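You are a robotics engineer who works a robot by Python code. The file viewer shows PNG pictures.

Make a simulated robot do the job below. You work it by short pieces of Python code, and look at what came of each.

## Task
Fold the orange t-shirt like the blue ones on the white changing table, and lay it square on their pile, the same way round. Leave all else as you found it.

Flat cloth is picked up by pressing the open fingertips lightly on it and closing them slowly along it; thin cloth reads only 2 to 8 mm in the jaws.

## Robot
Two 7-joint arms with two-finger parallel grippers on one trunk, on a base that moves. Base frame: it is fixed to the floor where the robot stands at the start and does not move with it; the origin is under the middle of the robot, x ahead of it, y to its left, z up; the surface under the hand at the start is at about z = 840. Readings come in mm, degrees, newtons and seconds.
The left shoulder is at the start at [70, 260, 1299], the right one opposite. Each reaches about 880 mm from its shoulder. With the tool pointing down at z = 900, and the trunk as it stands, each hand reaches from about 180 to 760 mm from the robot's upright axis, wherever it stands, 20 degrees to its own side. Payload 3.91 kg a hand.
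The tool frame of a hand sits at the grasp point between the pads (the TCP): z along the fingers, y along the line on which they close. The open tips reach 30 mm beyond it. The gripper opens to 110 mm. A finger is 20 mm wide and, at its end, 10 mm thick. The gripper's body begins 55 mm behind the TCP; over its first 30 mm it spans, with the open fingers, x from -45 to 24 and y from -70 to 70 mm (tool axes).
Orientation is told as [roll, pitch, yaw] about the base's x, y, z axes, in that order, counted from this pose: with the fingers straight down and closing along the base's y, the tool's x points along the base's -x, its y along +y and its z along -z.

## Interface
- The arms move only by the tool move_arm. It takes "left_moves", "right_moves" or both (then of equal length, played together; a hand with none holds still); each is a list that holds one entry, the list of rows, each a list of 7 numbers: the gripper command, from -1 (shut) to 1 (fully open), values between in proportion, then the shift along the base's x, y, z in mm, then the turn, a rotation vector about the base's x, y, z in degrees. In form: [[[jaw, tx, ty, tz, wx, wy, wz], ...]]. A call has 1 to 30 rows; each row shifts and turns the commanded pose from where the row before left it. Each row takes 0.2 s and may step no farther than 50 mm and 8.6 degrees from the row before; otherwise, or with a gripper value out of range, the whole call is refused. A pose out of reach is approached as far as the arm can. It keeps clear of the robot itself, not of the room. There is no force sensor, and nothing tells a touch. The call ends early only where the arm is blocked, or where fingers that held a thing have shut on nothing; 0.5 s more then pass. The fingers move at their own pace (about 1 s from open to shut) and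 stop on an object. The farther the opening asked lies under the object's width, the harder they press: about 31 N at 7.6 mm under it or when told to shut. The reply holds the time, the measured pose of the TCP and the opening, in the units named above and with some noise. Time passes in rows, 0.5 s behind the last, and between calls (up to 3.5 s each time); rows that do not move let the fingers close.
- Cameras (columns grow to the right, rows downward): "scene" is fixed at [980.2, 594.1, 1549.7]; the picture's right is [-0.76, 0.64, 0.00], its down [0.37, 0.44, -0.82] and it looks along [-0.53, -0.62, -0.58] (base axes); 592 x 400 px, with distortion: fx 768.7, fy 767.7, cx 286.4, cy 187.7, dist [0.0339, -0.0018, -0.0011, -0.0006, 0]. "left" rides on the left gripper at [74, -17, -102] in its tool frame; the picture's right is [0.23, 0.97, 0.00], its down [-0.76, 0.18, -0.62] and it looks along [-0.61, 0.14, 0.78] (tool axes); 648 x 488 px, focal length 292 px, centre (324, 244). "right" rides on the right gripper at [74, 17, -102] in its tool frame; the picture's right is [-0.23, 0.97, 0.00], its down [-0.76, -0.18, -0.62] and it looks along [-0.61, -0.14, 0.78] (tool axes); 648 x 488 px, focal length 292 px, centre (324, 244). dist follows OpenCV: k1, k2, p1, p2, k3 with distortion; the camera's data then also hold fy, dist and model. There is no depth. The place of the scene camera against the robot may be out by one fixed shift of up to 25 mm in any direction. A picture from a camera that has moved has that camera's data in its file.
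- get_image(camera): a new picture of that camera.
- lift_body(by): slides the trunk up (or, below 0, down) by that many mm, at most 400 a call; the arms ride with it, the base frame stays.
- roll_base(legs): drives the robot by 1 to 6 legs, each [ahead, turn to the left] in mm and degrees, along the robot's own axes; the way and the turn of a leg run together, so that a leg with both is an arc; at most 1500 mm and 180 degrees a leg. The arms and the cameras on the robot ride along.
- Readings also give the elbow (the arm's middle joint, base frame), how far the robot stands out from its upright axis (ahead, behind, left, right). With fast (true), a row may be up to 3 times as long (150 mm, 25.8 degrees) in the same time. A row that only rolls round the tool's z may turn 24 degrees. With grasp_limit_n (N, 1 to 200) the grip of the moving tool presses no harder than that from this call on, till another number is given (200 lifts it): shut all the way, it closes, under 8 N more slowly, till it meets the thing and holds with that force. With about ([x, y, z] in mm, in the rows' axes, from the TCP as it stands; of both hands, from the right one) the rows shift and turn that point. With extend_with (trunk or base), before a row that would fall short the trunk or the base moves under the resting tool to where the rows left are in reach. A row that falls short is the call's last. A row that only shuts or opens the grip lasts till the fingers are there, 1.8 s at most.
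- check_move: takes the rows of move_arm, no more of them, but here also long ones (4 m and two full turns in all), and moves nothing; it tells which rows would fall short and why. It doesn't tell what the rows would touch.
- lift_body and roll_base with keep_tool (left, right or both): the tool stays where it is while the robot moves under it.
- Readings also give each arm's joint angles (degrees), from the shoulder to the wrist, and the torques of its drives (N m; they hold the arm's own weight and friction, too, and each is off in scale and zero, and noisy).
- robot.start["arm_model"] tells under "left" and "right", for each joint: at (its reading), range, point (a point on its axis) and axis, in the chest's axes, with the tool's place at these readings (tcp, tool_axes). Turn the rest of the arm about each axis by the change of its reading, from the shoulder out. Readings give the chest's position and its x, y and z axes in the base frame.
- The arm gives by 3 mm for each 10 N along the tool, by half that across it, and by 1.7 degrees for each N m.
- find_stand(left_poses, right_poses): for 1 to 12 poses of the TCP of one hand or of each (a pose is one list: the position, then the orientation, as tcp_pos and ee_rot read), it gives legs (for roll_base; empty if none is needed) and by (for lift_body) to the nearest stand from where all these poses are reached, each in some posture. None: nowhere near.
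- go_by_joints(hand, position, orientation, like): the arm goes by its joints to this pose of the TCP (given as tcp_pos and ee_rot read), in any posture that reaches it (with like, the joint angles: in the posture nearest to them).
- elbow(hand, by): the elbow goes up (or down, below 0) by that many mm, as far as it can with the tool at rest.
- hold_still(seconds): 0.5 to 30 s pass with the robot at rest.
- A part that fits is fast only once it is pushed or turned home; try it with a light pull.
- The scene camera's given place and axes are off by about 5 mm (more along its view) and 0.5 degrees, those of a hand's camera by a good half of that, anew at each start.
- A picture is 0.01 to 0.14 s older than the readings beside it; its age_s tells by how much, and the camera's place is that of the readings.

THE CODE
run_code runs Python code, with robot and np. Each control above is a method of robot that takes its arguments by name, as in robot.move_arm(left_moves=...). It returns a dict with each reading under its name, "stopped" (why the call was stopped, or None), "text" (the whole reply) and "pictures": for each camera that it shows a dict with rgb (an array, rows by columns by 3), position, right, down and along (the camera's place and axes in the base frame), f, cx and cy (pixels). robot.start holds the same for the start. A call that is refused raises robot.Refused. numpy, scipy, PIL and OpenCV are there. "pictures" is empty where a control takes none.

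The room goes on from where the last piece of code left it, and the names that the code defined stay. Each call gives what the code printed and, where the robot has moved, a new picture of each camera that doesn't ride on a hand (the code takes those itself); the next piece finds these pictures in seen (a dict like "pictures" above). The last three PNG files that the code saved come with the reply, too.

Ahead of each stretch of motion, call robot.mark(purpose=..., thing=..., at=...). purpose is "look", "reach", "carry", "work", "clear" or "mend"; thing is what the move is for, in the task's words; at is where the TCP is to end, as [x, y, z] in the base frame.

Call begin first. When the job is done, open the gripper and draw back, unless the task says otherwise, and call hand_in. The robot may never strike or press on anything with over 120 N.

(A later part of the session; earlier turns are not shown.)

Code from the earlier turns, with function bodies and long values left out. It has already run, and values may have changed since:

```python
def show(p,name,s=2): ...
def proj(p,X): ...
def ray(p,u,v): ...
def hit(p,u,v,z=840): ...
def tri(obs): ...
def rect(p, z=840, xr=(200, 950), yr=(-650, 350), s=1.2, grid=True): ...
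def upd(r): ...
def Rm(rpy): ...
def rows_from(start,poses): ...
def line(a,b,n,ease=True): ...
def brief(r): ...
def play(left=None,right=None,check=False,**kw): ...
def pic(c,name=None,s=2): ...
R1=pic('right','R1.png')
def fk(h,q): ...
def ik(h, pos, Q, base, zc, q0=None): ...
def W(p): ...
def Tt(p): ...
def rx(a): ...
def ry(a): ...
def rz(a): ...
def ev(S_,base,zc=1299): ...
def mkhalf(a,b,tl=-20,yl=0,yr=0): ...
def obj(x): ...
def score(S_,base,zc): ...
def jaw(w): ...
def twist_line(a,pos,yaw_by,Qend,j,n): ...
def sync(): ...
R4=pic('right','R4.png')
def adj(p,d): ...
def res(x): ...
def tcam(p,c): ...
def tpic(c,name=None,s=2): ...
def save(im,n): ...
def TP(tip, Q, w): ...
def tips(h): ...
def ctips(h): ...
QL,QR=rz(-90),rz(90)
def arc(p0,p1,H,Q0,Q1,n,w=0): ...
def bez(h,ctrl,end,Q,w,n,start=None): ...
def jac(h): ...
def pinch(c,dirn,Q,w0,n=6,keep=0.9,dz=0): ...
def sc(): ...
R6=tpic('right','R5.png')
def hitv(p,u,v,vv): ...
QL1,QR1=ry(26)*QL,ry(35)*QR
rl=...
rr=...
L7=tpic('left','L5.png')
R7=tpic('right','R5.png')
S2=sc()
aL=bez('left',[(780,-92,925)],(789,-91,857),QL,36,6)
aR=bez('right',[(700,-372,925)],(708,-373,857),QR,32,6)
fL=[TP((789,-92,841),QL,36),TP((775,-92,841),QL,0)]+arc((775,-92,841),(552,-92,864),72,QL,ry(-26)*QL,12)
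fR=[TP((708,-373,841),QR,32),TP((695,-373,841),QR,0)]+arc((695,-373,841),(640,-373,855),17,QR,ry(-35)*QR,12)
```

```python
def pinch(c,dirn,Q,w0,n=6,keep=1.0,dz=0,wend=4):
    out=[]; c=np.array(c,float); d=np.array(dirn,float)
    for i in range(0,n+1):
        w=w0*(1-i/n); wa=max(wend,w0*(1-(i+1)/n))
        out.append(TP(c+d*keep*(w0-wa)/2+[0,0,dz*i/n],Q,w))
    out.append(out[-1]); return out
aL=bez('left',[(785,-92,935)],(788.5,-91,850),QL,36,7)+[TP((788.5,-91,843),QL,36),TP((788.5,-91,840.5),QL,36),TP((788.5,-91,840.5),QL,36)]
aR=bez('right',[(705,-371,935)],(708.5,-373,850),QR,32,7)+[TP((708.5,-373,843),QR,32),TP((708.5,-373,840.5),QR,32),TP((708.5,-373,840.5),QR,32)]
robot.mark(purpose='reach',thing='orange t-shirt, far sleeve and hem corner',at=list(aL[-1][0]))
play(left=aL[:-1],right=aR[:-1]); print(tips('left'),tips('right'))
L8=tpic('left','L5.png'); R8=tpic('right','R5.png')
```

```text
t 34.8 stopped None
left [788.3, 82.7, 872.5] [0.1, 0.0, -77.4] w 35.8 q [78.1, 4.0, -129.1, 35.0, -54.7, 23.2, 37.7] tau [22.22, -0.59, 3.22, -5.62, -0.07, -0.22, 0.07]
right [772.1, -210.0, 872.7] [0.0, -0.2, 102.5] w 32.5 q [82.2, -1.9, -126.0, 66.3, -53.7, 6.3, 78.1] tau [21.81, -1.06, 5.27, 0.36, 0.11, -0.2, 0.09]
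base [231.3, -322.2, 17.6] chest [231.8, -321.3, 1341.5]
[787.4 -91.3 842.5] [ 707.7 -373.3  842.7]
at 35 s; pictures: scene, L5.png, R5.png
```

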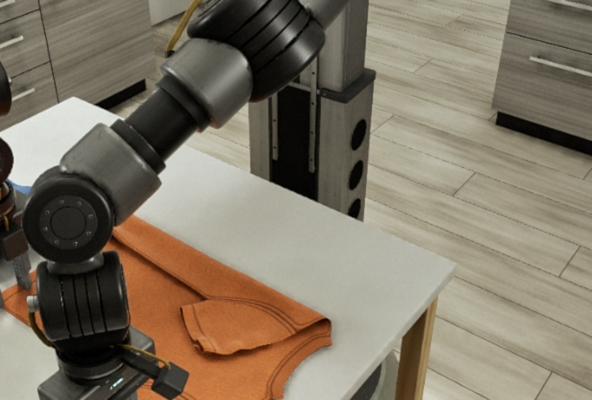

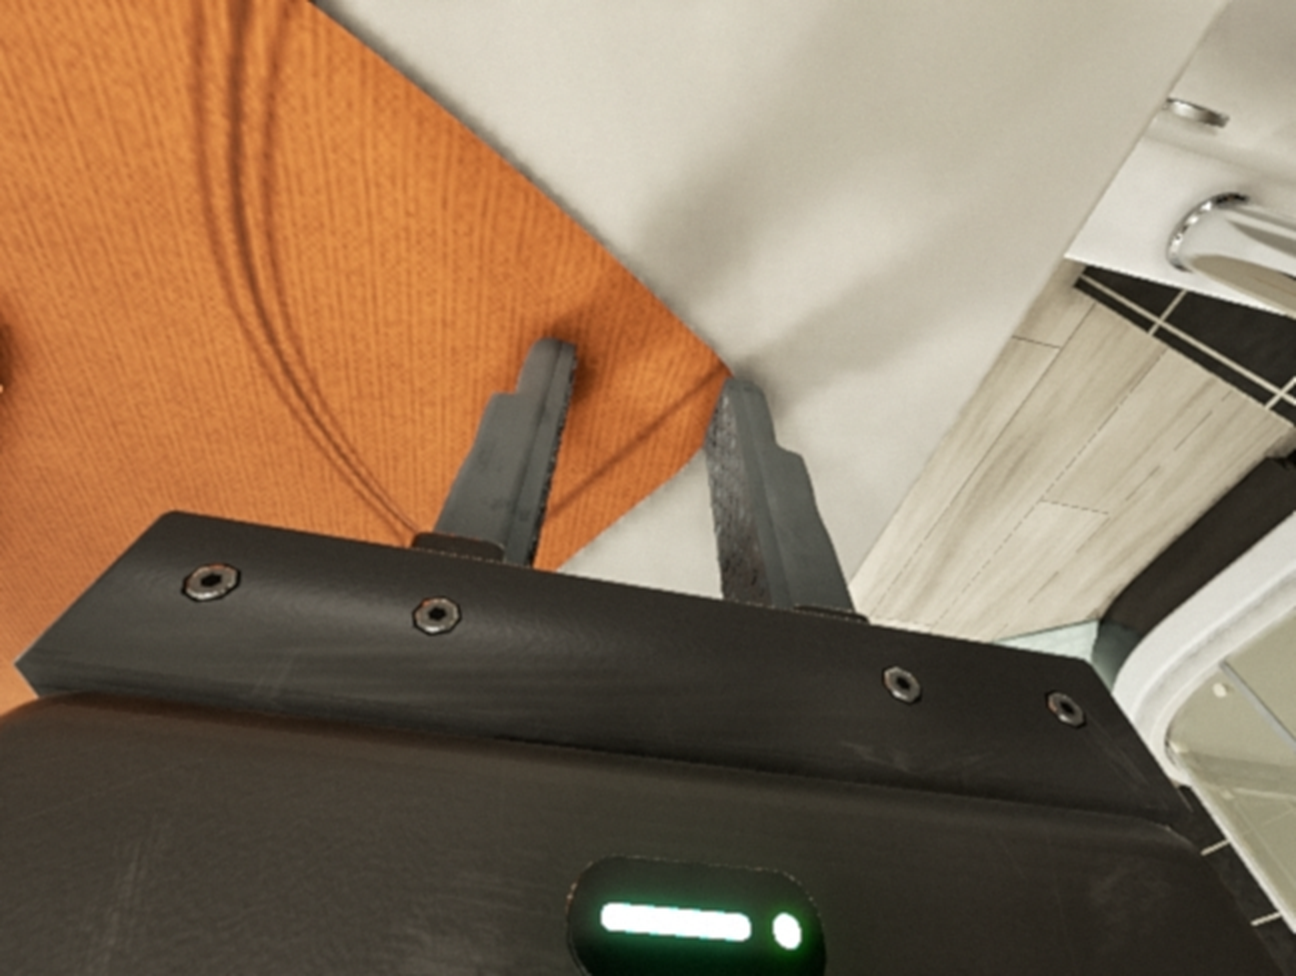

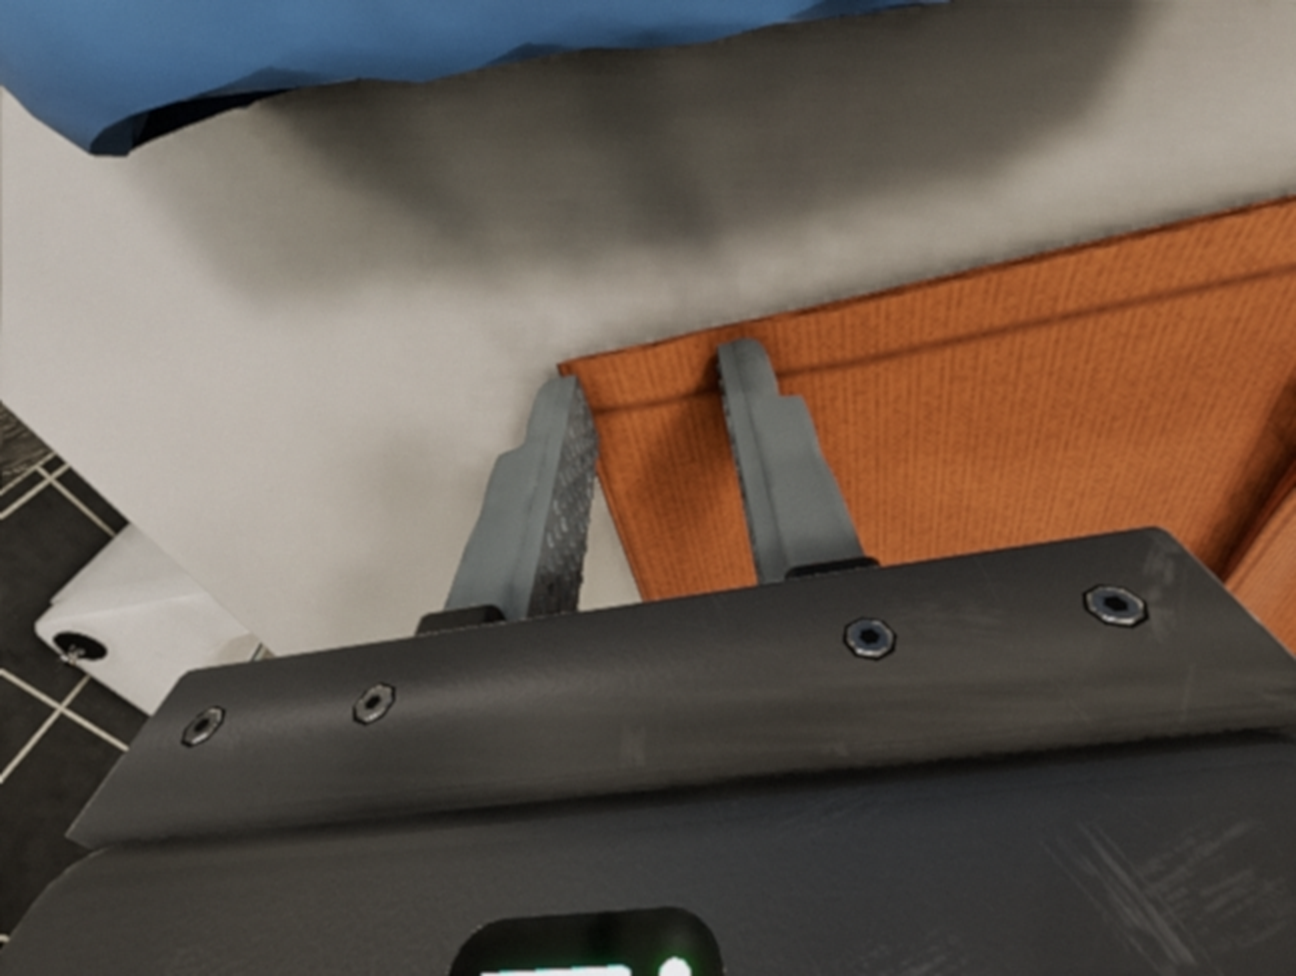

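```python
robot.mark(purpose='work',thing='orange t-shirt: pinch the far side',at=list(W((773,-91,871))))
play(left=pinch((788.5,-91,840.5),(-1,0,0),QL,36,dz=.5),right=pinch((708.5,-373,840.5),(-1,0,0),QR,32,dz=.5))
print(tips('left'),tips('right'))
L8=tpic('left','L5.png'); R8=tpic('right','R5.png')
S3=sc(); save(np.hstack([rect(S2,z=848,xr=(450,700),yr=(-330,40),s=2),rect(S3,z=848,xr=(450,700),yr=(-330,40),s=2)]),'a.png')
```

```text
t 41.9 stopped None
left [773.6, 79.2, 872.6] [0.3, 0.0, -77.4] w 5.6 q [79.7, 8.7, -124.8, 45.8, -55.4, 16.1, 40.3] tau [21.14, 0.27, 3.76, -5.14, -0.23, -0.14, -0.04]
right [758.9, -212.5, 873.0] [-0.2, -0.2, 102.5] w 5.2 q [83.4, -1.4, -126.8, 71.2, -52.9, 4.6, 81.6] tau [22.82, -1.02, 5.3, 0.03, -0.01, 0.04, 0.06]
base [231.3, -322.2, 17.6] chest [232.3, -321.4, 1338.7]
[772.4 -91.5 842.6] [ 694.4 -372.8  843. ]
at 42 s; pictures: scene, L5.png, R5.png, a.png
```

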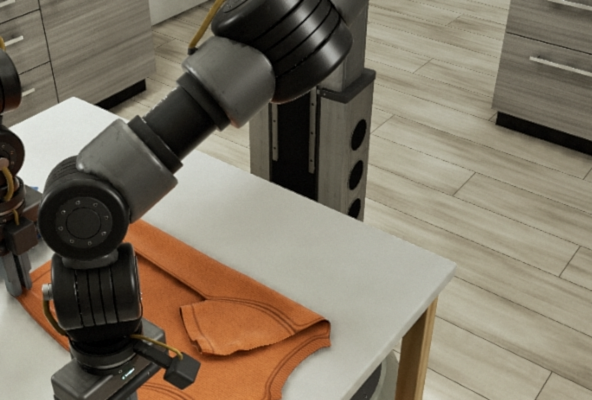

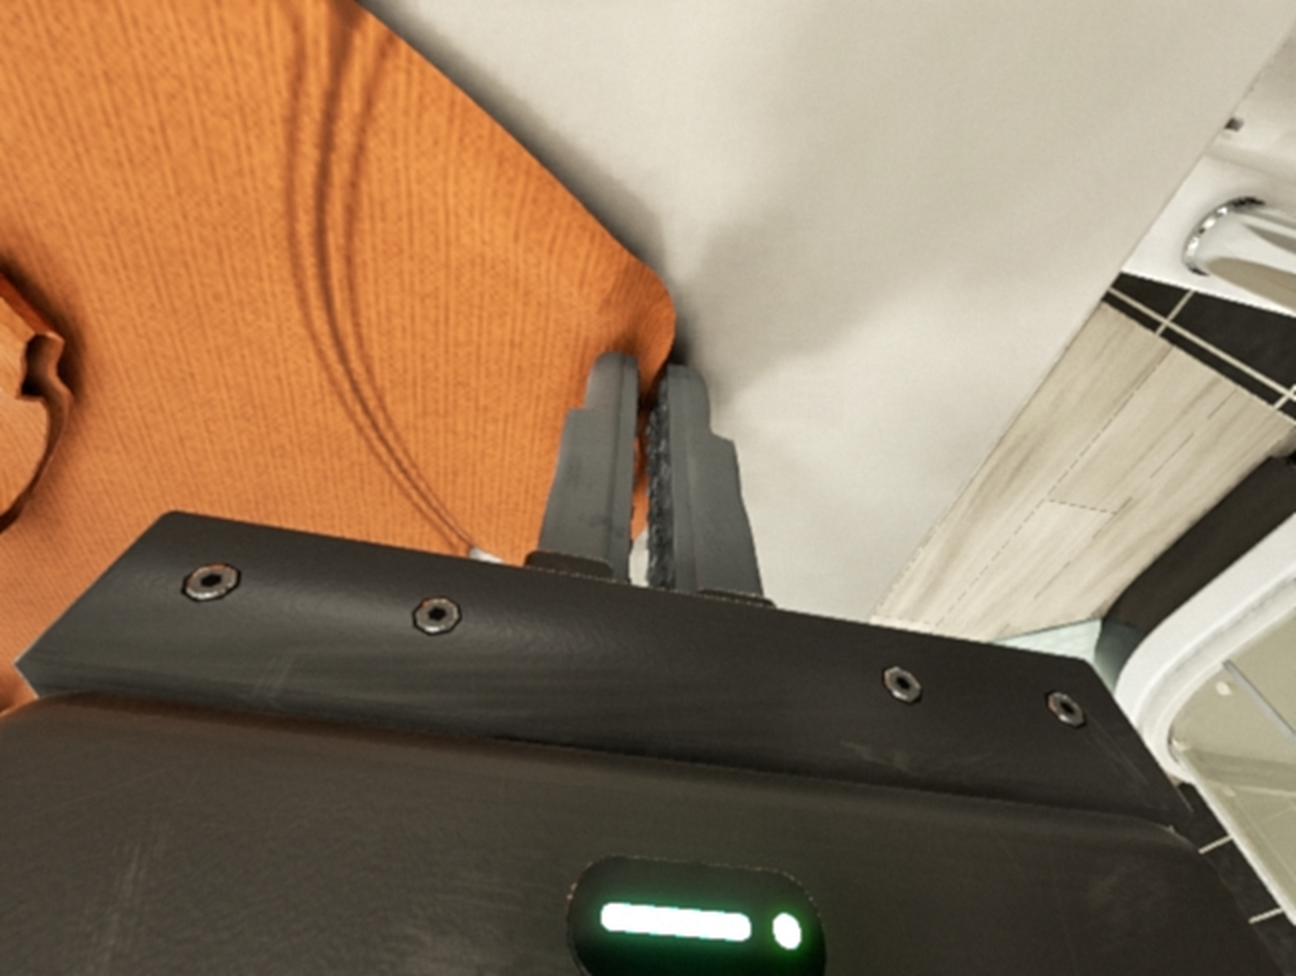

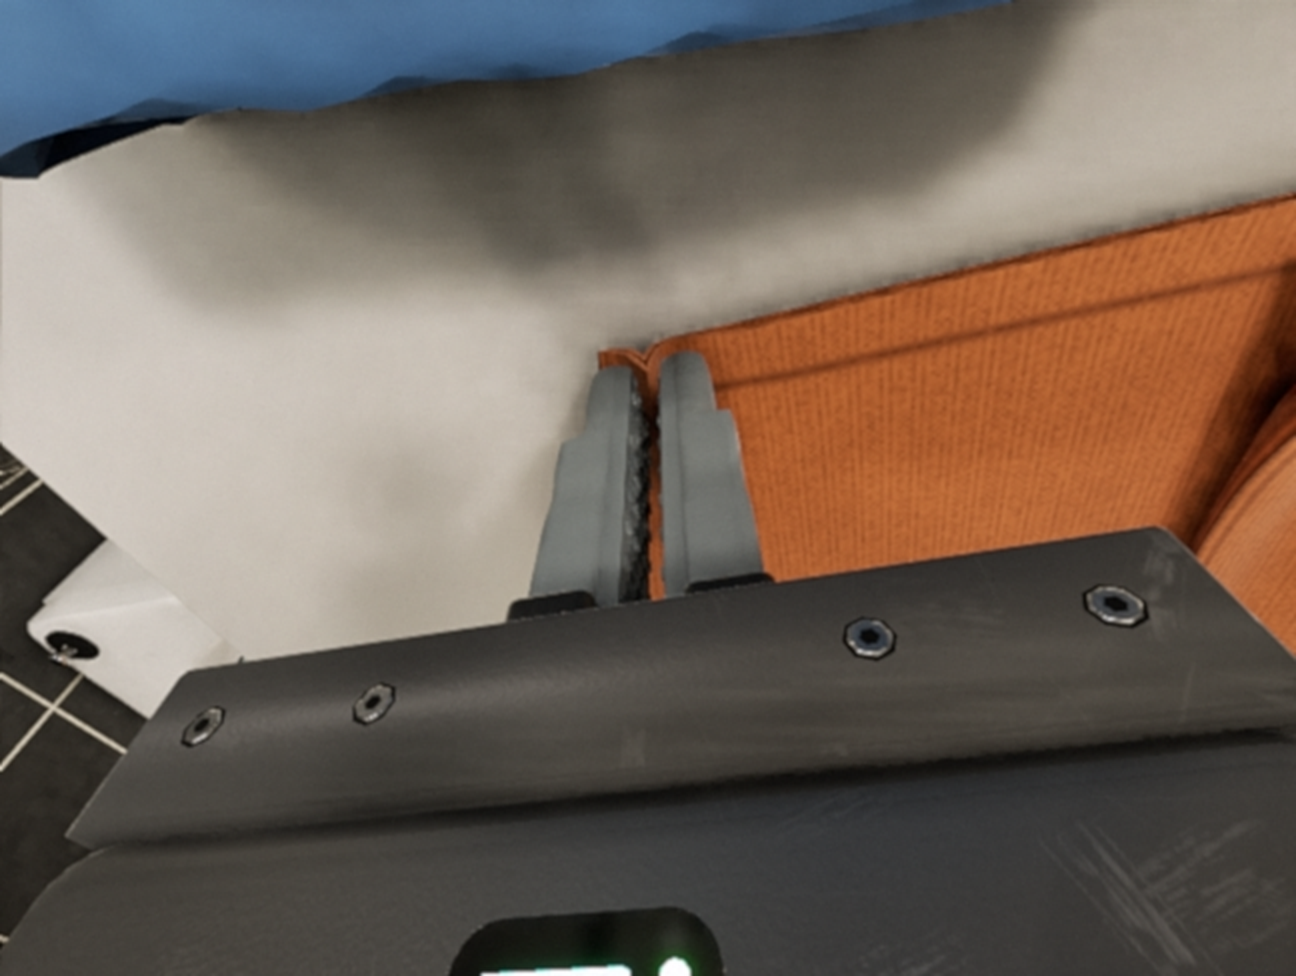

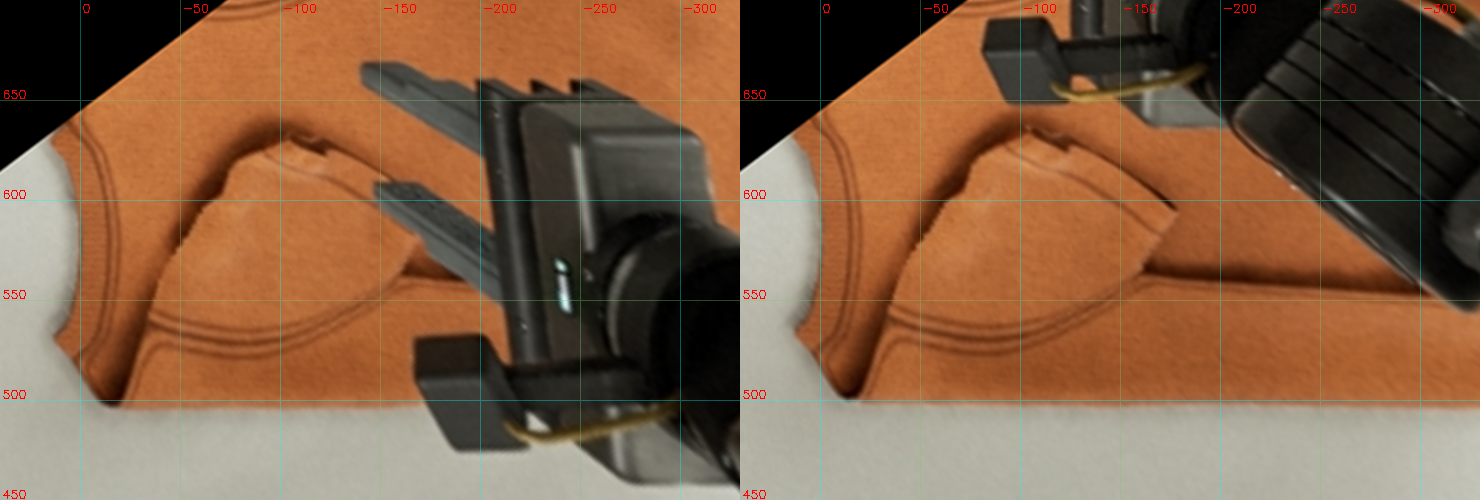

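```python
fL=arc(ctips('left')+[0,0,2],(557,-91,866),70,QL,ry(-28)*QL,12)
fR=arc(ctips('right')+[0,0,2],(638,-373,855),17,QR,ry(-35)*QR,12)
QL1,QR1=ry(-28)*QL,ry(-35)*QR
rl=[TP((555,-91,868),QL1,12),TP((550,-91,871),QL1,24),TP((541,-91,874),QL1,34),TP((525,-91,878),QL1,36),TP((510,-95,892),ry(-24)*QL,36),TP((502,-108,915),ry(-18)*QL,36),TP((500,-130,940),ry(-12)*QL,36)]
rr=[TP((636,-373,857),QR1,12),TP((632,-373,861),QR1,22),TP((624,-373,863),QR1,30),TP((609,-373,866),QR1,32),TP((593,-373,880),ry(-29)*QR,32),TP((585,-373,908),ry(-21)*QR,32),TP((590,-373,940),ry(-13)*QR,32)]
play(left=fL+rl,right=fR+rr,check=True)
```

```text
every row is in reach
at 42 s; pictures: scene
```

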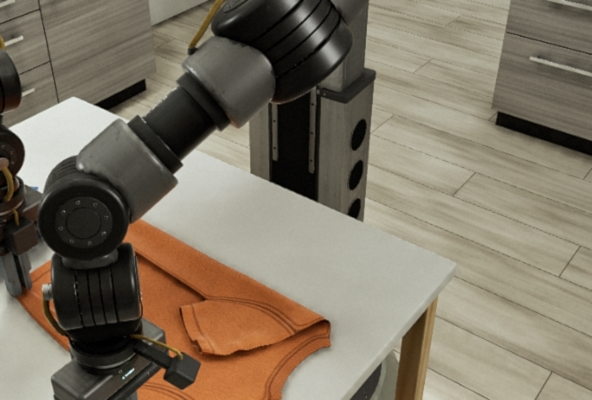

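```python
robot.mark(purpose='work',thing='orange t-shirt: fold the far side in',at=list(fL[-1][0]))
play(left=fL,right=fR)
print(tips('left'),tips('right'))
L8=tpic('left','L5.png'); R8=tpic('right','R5.png')
S3=sc(); save(rect(S3,z=850,xr=(420,800),yr=(-420,60),s=2.2),'a.png')
```

```text
t 44.8 stopped None
left [548.6, 30.5, 892.5] [27.8, 0.0, -77.1] w 3.6 q [73.8, 38.4, -122.1, 125.1, -47.6, -60.4, 66.8] tau [14.64, 1.75, 5.84, 0.5, 0.22, -0.69, -0.03]
right [686.7, -228.3, 880.6] [-35.1, -0.1, 102.5] w 5.0 q [79.3, -8.4, -131.3, 100.6, -71.3, -48.7, 123.0] tau [19.66, -1.83, 6.02, 1.41, -0.76, -0.56, 0.03]
base [231.3, -322.2, 17.6] chest [232.4, -320.7, 1339.5]
[556.  -89.8 866. ] [ 637.6 -372.6  856.1]
at 46 s; pictures: scene, L5.png, R5.png, a.png
```

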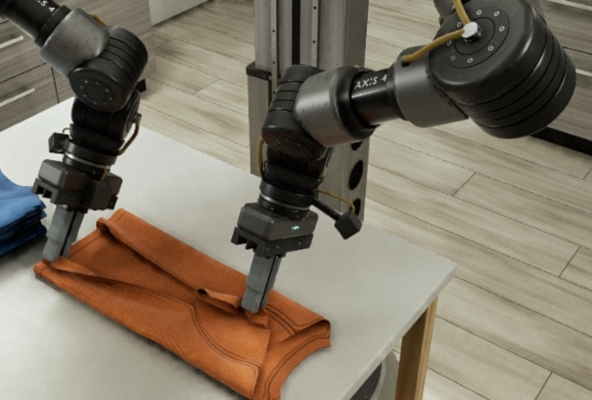

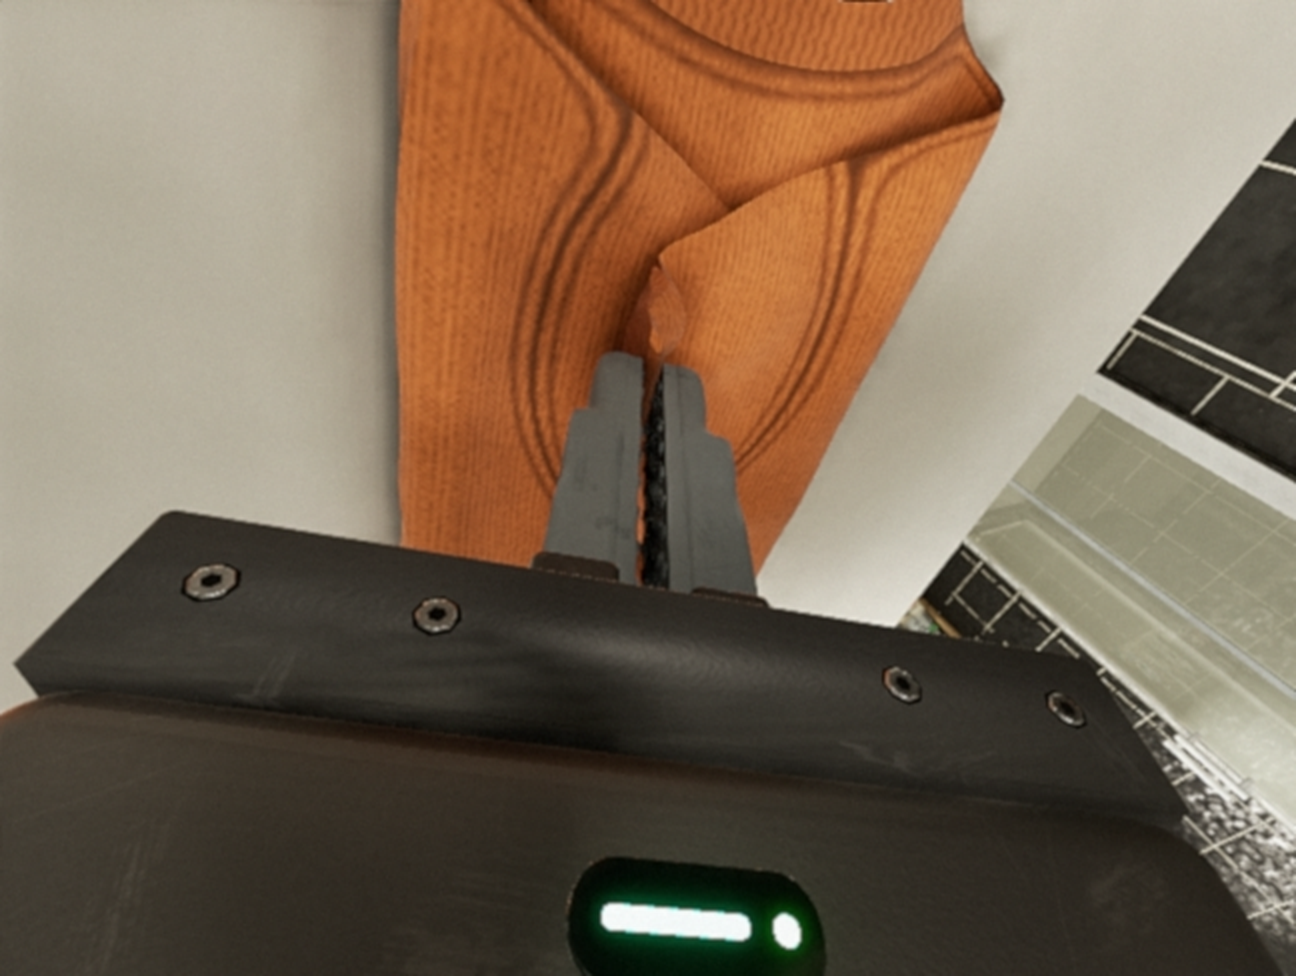

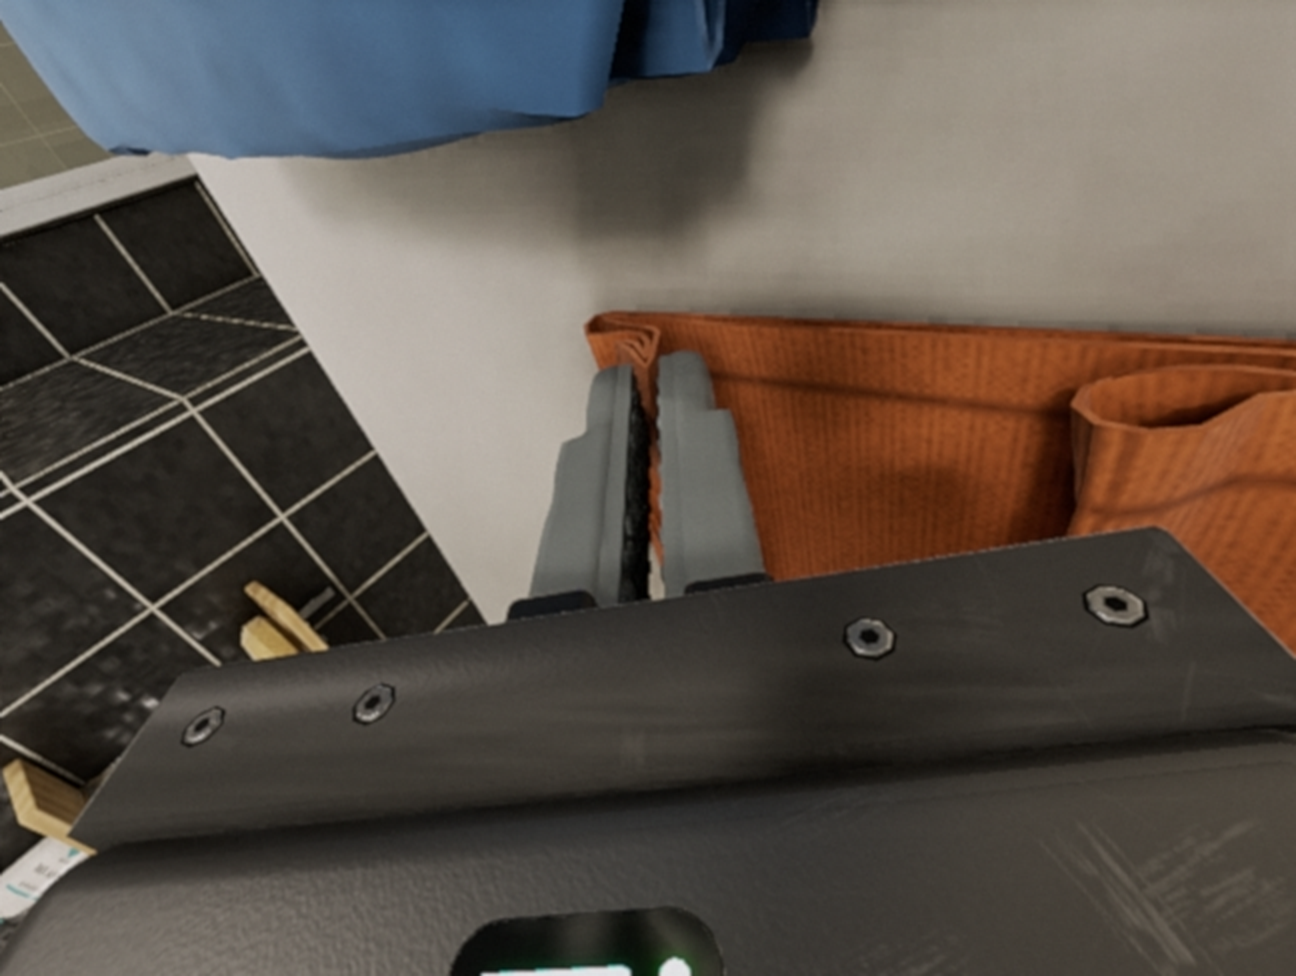

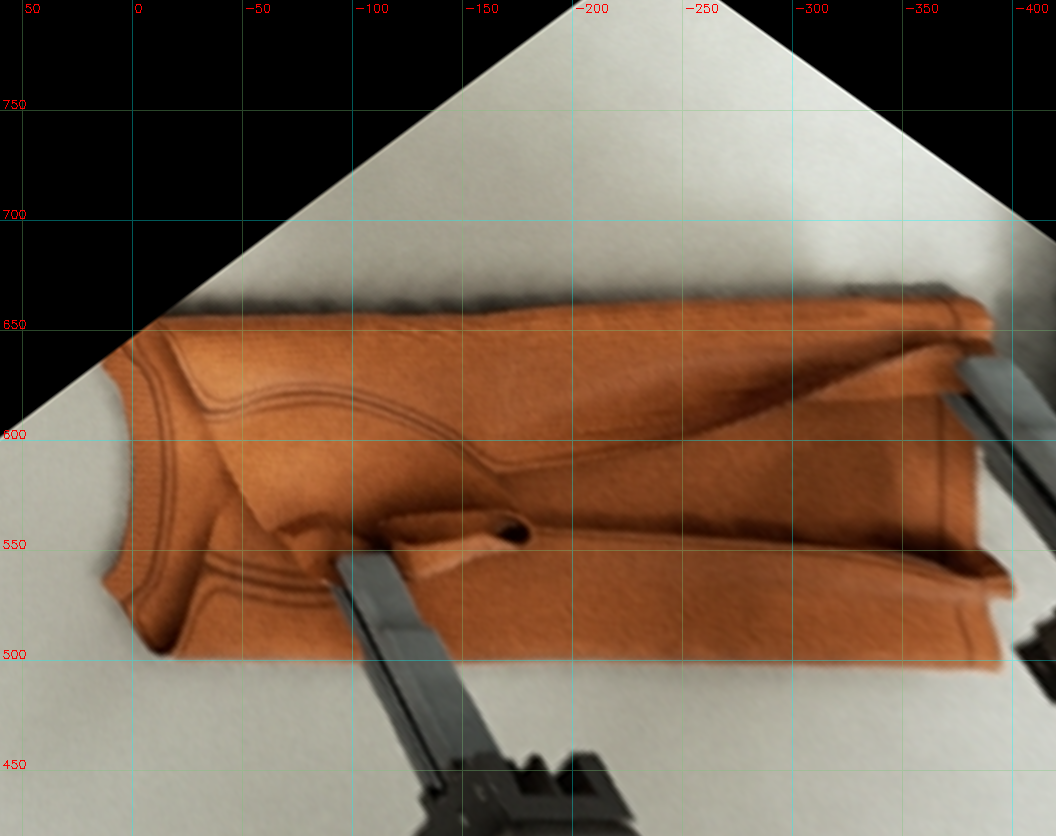

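```python
def edge_pts(p,pts,z): return [hit(p,u/2-.5,v/2-.5,z).round(1)[:2].tolist() for u,v in pts]
for z in (846,850,854):
    print(z,'far L',edge_pts(L8,[(1003,101),(940,235),(860,390),(760,570)],z),'near L',edge_pts(L8,[(399,20),(396,250),(400,520)],z))
    print('  far S',edge_pts(S3,[(500,799),(300,680),(68,545)],z),'near S',edge_pts(S3,[(659,640),(440,525),(245,417)],z))
print(L8['position'],S3['position'])
print(hitv(R8,586/2,328/2,-386),hitv(R8,600/2,313/2,-386))
show(S3,'a.png',2)
```

```text
846 far L [[665.0, -11.0], [668.0, -48.7], [668.5, -108.3], [664.1, -211.9]] near L [[501.1, -27.0], [499.5, -65.7], [498.4, -142.6]]
  far S [[653.1, -14.7], [656.8, -169.8], [663.4, -383.8]] near S [[496.7, -14.2], [496.9, -197.1], [492.0, -396.2]]
850 far L [[659.3, -11.2], [662.2, -47.8], [662.7, -105.6], [658.4, -206.0]] near L [[500.4, -26.7], [498.9, -64.2], [497.8, -138.8]]
  far S [[655.5, -12.5], [659.2, -166.7], [665.8, -379.5]] near S [[500.0, -12.0], [500.2, -193.8], [495.3, -391.8]]
854 far L [[653.6, -11.4], [656.5, -46.8], [657.0, -102.8], [652.8, -200.1]] near L [[499.7, -26.4], [498.3, -62.8], [497.2, -135.0]]
  far S [[658.0, -10.3], [661.7, -163.7], [668.2, -375.2]] near S [[503.4, -9.8], [503.6, -190.6], [498.7, -387.5]]
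[478.86786027 -17.44567341 977.46612124] [1079.78845262  364.18947005 1541.43785338]
[ 658.9711011  -386.          851.62747929] [ 660.98116946 -386.          843.11884649]
at 46 s; pictures: a.png
```

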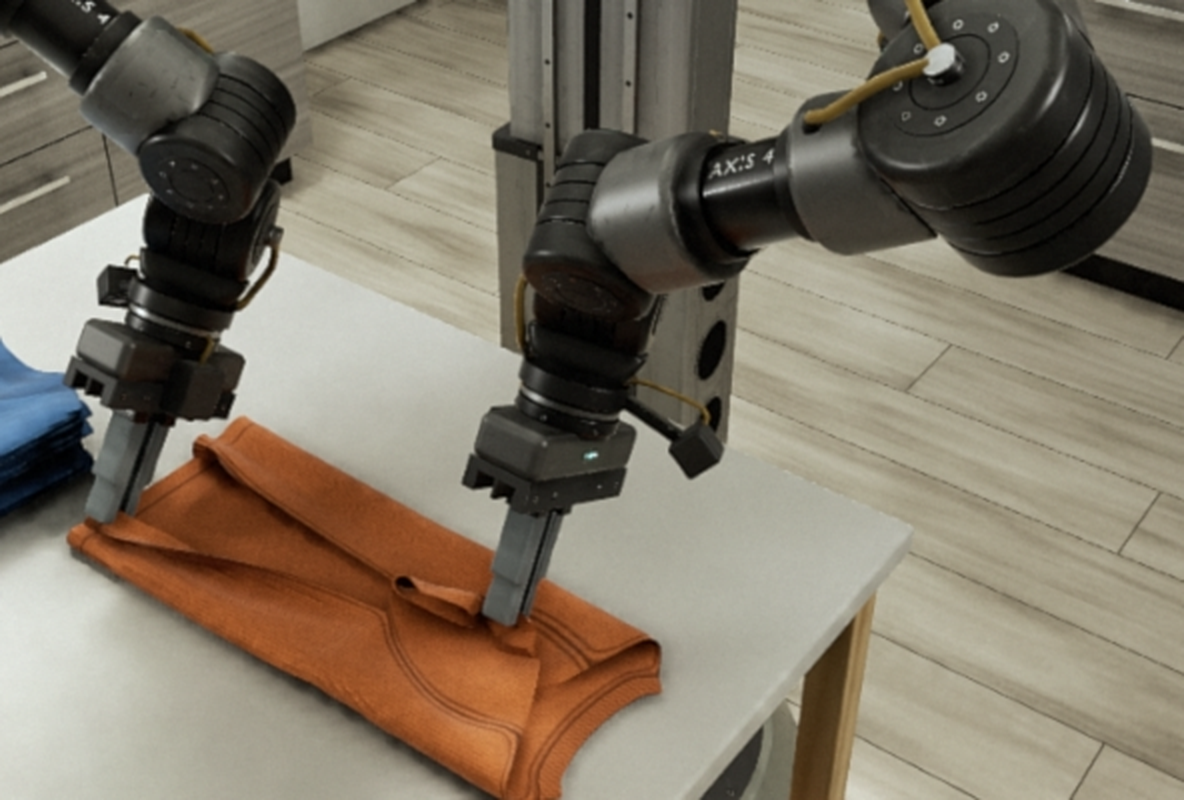

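```python
rl=[TP((564,-91,865),QL1,0),TP((563,-91,866),QL1,12),TP((557,-91,870),QL1,24),TP((547,-91,873),QL1,34),TP((529,-91,877),QL1,36),TP((511,-95,890),ry(-24)*QL,36),TP((502,-108,915),ry(-18)*QL,36),TP((500,-130,940),ry(-12)*QL,36)]
rr=[TP((638,-373,855),QR1,0)]+rr
robot.mark(purpose='clear',thing='orange t-shirt, far side',at=list(rl[-1][0]))
play(left=rl,right=rr)
L9=tpic('left','L5.png'); R9=tpic('right','R5.png')
S4=sc(); save(rect(S4,z=850,xr=(420,800),yr=(-420,60),s=2.2),'a.png')
```

```text
t 48.5 stopped None
left [509.3, -20.2, 969.6] [12.3, 0.1, -77.6] w 35.8 q [90.7, 22.8, -124.8, 139.0, -69.4, -36.6, 107.4] tau [15.6, 0.5, 4.99, -0.95, 0.02, -0.27, -0.04]
right [650.0, -238.1, 969.9] [-13.0, -0.1, 102.6] w 33.0 q [92.0, -0.2, -117.7, 113.2, -69.5, -20.4, 117.6] tau [21.18, -0.03, 7.33, 1.07, -0.16, -0.35, -0.03]
base [231.3, -322.2, 17.6] chest [232.8, -322.1, 1339.6]
at 49 s; pictures: scene, L5.png, R5.png, a.png
```

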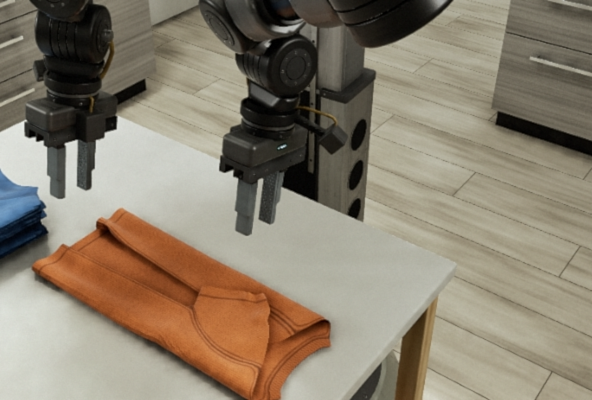

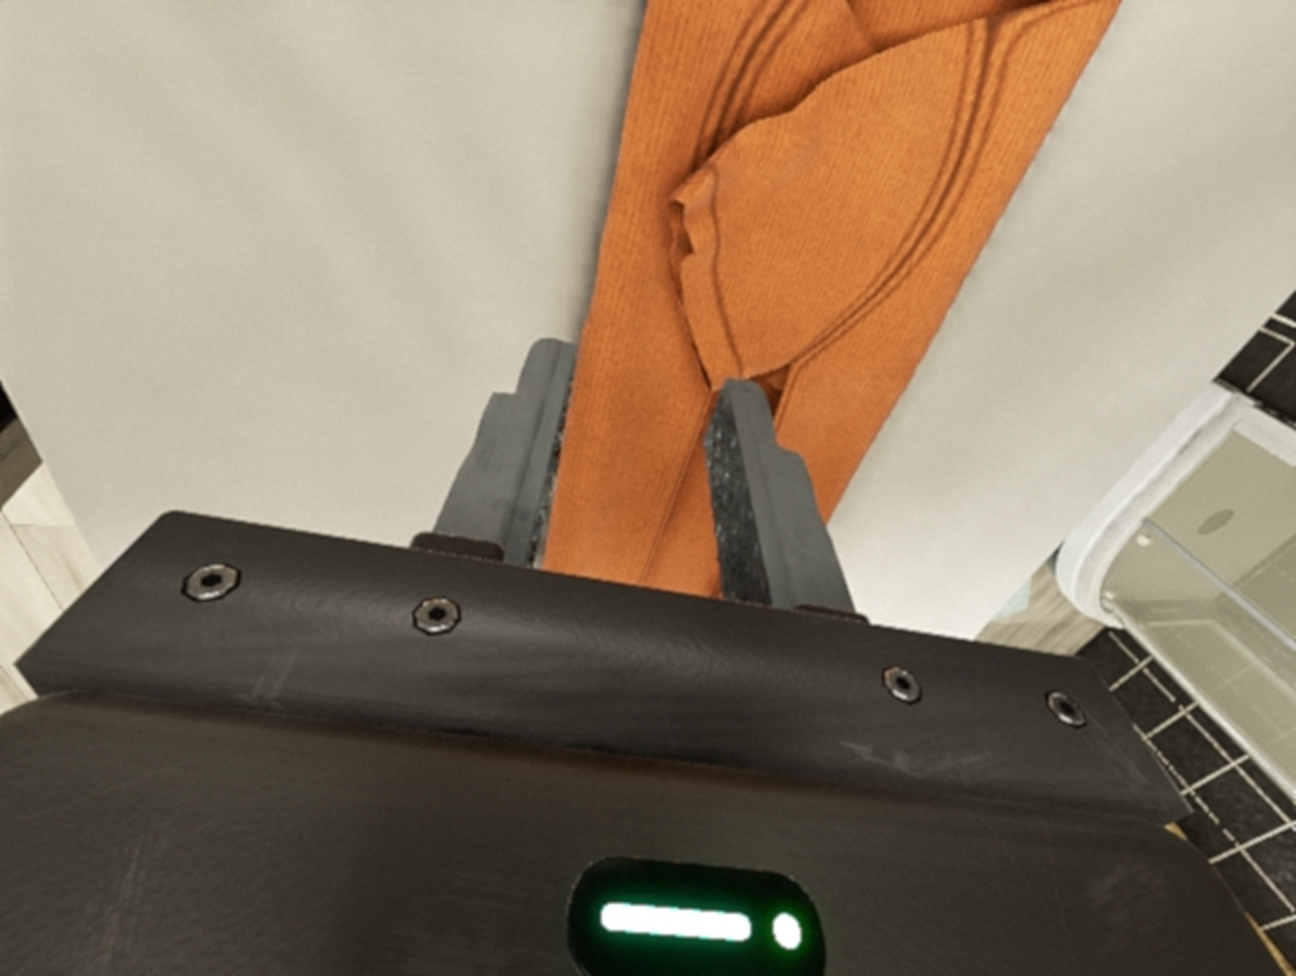

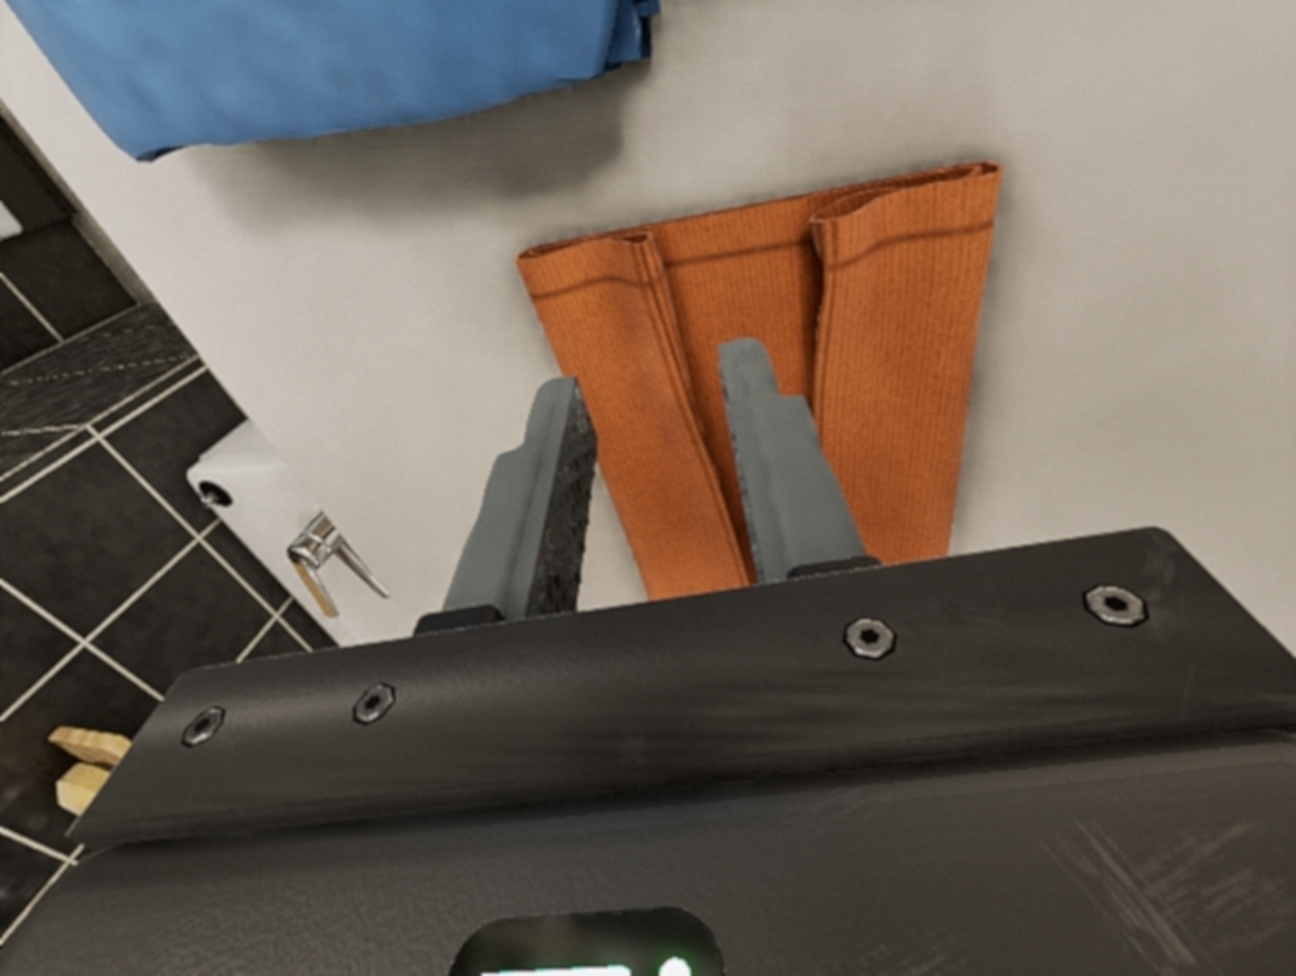

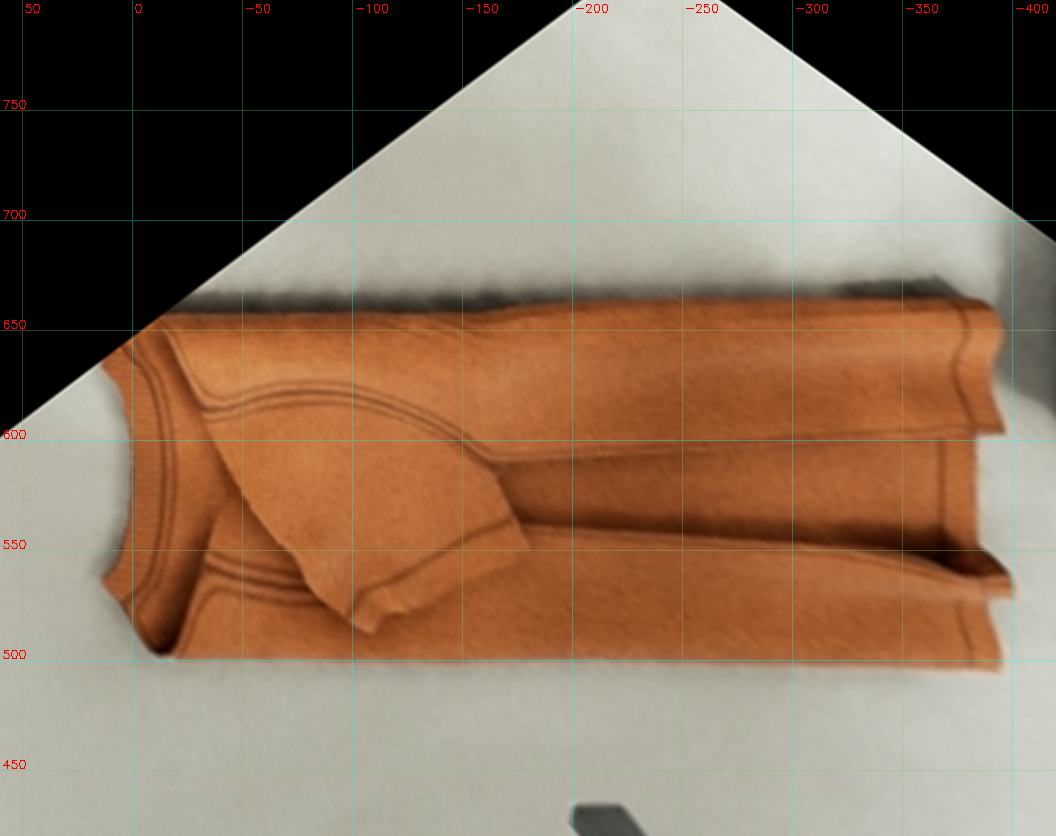

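```python
R1c=tcam(R1,'right'); R4c=tcam(R4,'right')
print(tri([(R1c,867/2-.5,434/2-.5),(R9,138/2-.5,160/2-.5),(R8,112/2-.5,152/2-.5)]))
print(tri([(R1c,828/2-.5,172/2-.5),(R9,606/2-.5,72/2-.5),(R8,603/2-.5,108/2-.5)]))
print('hem',[hit(R9,u/2-.5,v/2-.5,z).round(1) for u,v,z in((516,260,849),(1002,168,849),(750,207,844),(650,234,852),(810,219,858))])
save(np.hstack([rect(R9,z=888,xr=(550,820),yr=(-400,-560)[::-1],s=4),rect(R8,z=888,xr=(550,820),yr=(-560,-400),s=4)]),'a.png')
def mkhalf(a,b,tl=-20):
    QL_=ry(-a); QR_=ry(-b)*rz(180)
    f=lambda p,Q:(np.array(p)-30*Q.apply([0,0,-1.]),Q)
    return {h:[f((uu,-366,846),Q),f((uu,-330,920),Q),f((uu,-200,975),rx(tl/2)*Q),f((uu,-45,868),rx(tl)*Q),f((uu,-10,890),rx(tl)*Q),f((uu,-175,850),rx(12)*Q),f((uu,-110,1070),Q)] for h,uu,Q in(('left',523,QL_),('right',640,QR_))}
for base in ((155,-365,48),(155,-365,55),(195,-345,45),(195,-345,52),(200,-360,50)):
    for a,b in((15,0),(22,3),(30,5)): print(base,a,b,*score(mkhalf(a,b),base,1340))
```

```text
(array([ 755.38819558, -448.65556043,  896.5706101 ]), [array([-0.1, -0.2]), array([-1.3, -1.1]), array([1.2, 1.6])])
(array([ 597.37835226, -437.75790331,  897.8836766 ]), [array([-1. , -1.8]), array([-2.2,  0.3]), array([-2.1,  3.1])])
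hem [array([ 665.1, -384.5,  849. ]), array([ 496.9, -386.5,  849. ]), array([ 573.1, -387.1,  844. ]), array([ 608.2, -386.2,  852. ]), array([ 552.8, -383.9,  858. ])]
(155, -365, 48) 15 0 [10 42  0  0  0  0  0  0  0  0  0 11  0  0] [ 0  0 10 29 28  0 14 22 15 17  5  0 27 19]
(155, -365, 48) 22 3 [ 0 30  0  0  0  0  0  0  0  0  0  9  0  0] [ 2  0 13 32 31  5 15 21 13 16  8  0 26 19]
(155, -365, 48) 30 5 [0 0 0 0 0 0 0 0 0 0 0 7 0 0] [ 5  7 16 36 35 18 14 20 12 16 10  0 25 19]
(155, -365, 55) 15 0 [25 25  0  0  0  0  0  0  0  0  0  0  0  0] [ 0  0  4 20 21  6  8 18 10 16 12 10 28 18]
(155, -365, 55) 22 3 [7 6 0 0 0 0 0 0 0 0 0 0 0 0] [ 0  0  7 25 27  6 11 17  8 15 12 10 26 18]
(155, -365, 55) 30 5 [0 0 0 0 0 0 0 0 0 0 0 0 0 0] [ 2  3 11 30 32 14 14 16  7 15 12 10 26 17]
(195, -345, 45) 15 0 [ 0 41  0  0  0  0  0  0  0  0  0  0  0  0] [ 2  0  9 29 29  0  5 17  9 18 11  0 26 21]
(195, -345, 45) 22 3 [ 0 34  0  0  0  0  0  0  0  0  0  0  0  0] [ 6  0  7 32 31  3  2 16  7 17 10  1 25 20]
(195, -345, 45) 30 5 [ 0 26  0  0  0  0  2  0  0  0  0  0  0  0] [ 8  0  5 36 35  4  0 15  6 17 10  2 24 20]
(195, -345, 52) 15 0 [ 3 53  0  0  0  5  0  0  0  0  0  0  0  0] [ 0  0  7 28 28  0 11 13  4 17 14 12 26 19]
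(195, -345, 52) 22 3 [0 0 0 0 0 0 0 0 0 0 0 0 0 0] [ 3  3  9 31 31  1 10 12  2 16 13 12 25 19]
(195, -345, 52) 30 5 [0 0 0 0 0 0 0 0 0 0 0 0 0 0] [ 6  7 11 35 35 20  7 11  1 16 13 11 24 19]
(200, -360, 50) 15 0 [ 0 43  0  0  0  0  0  0  0  0  0  0  0  0] [ 2  0 11 29 29  0 12 15  6 17 12  8 26 20]
(200, -360, 50) 22 3 [ 0 33  0  0  0  0  0  0  0  0  0  0  0  0] [ 6  0 13 31 31  3  9 13  4 17 12  9 24 20]
(200, -360, 50) 30 5 [ 0 22  0  0  0  0  0  0  0  0  0  0  0  0] [ 8  0 14 36 35 17  6 12  3 16 11  9 23 19]
at 49 s; pictures: a.png
```

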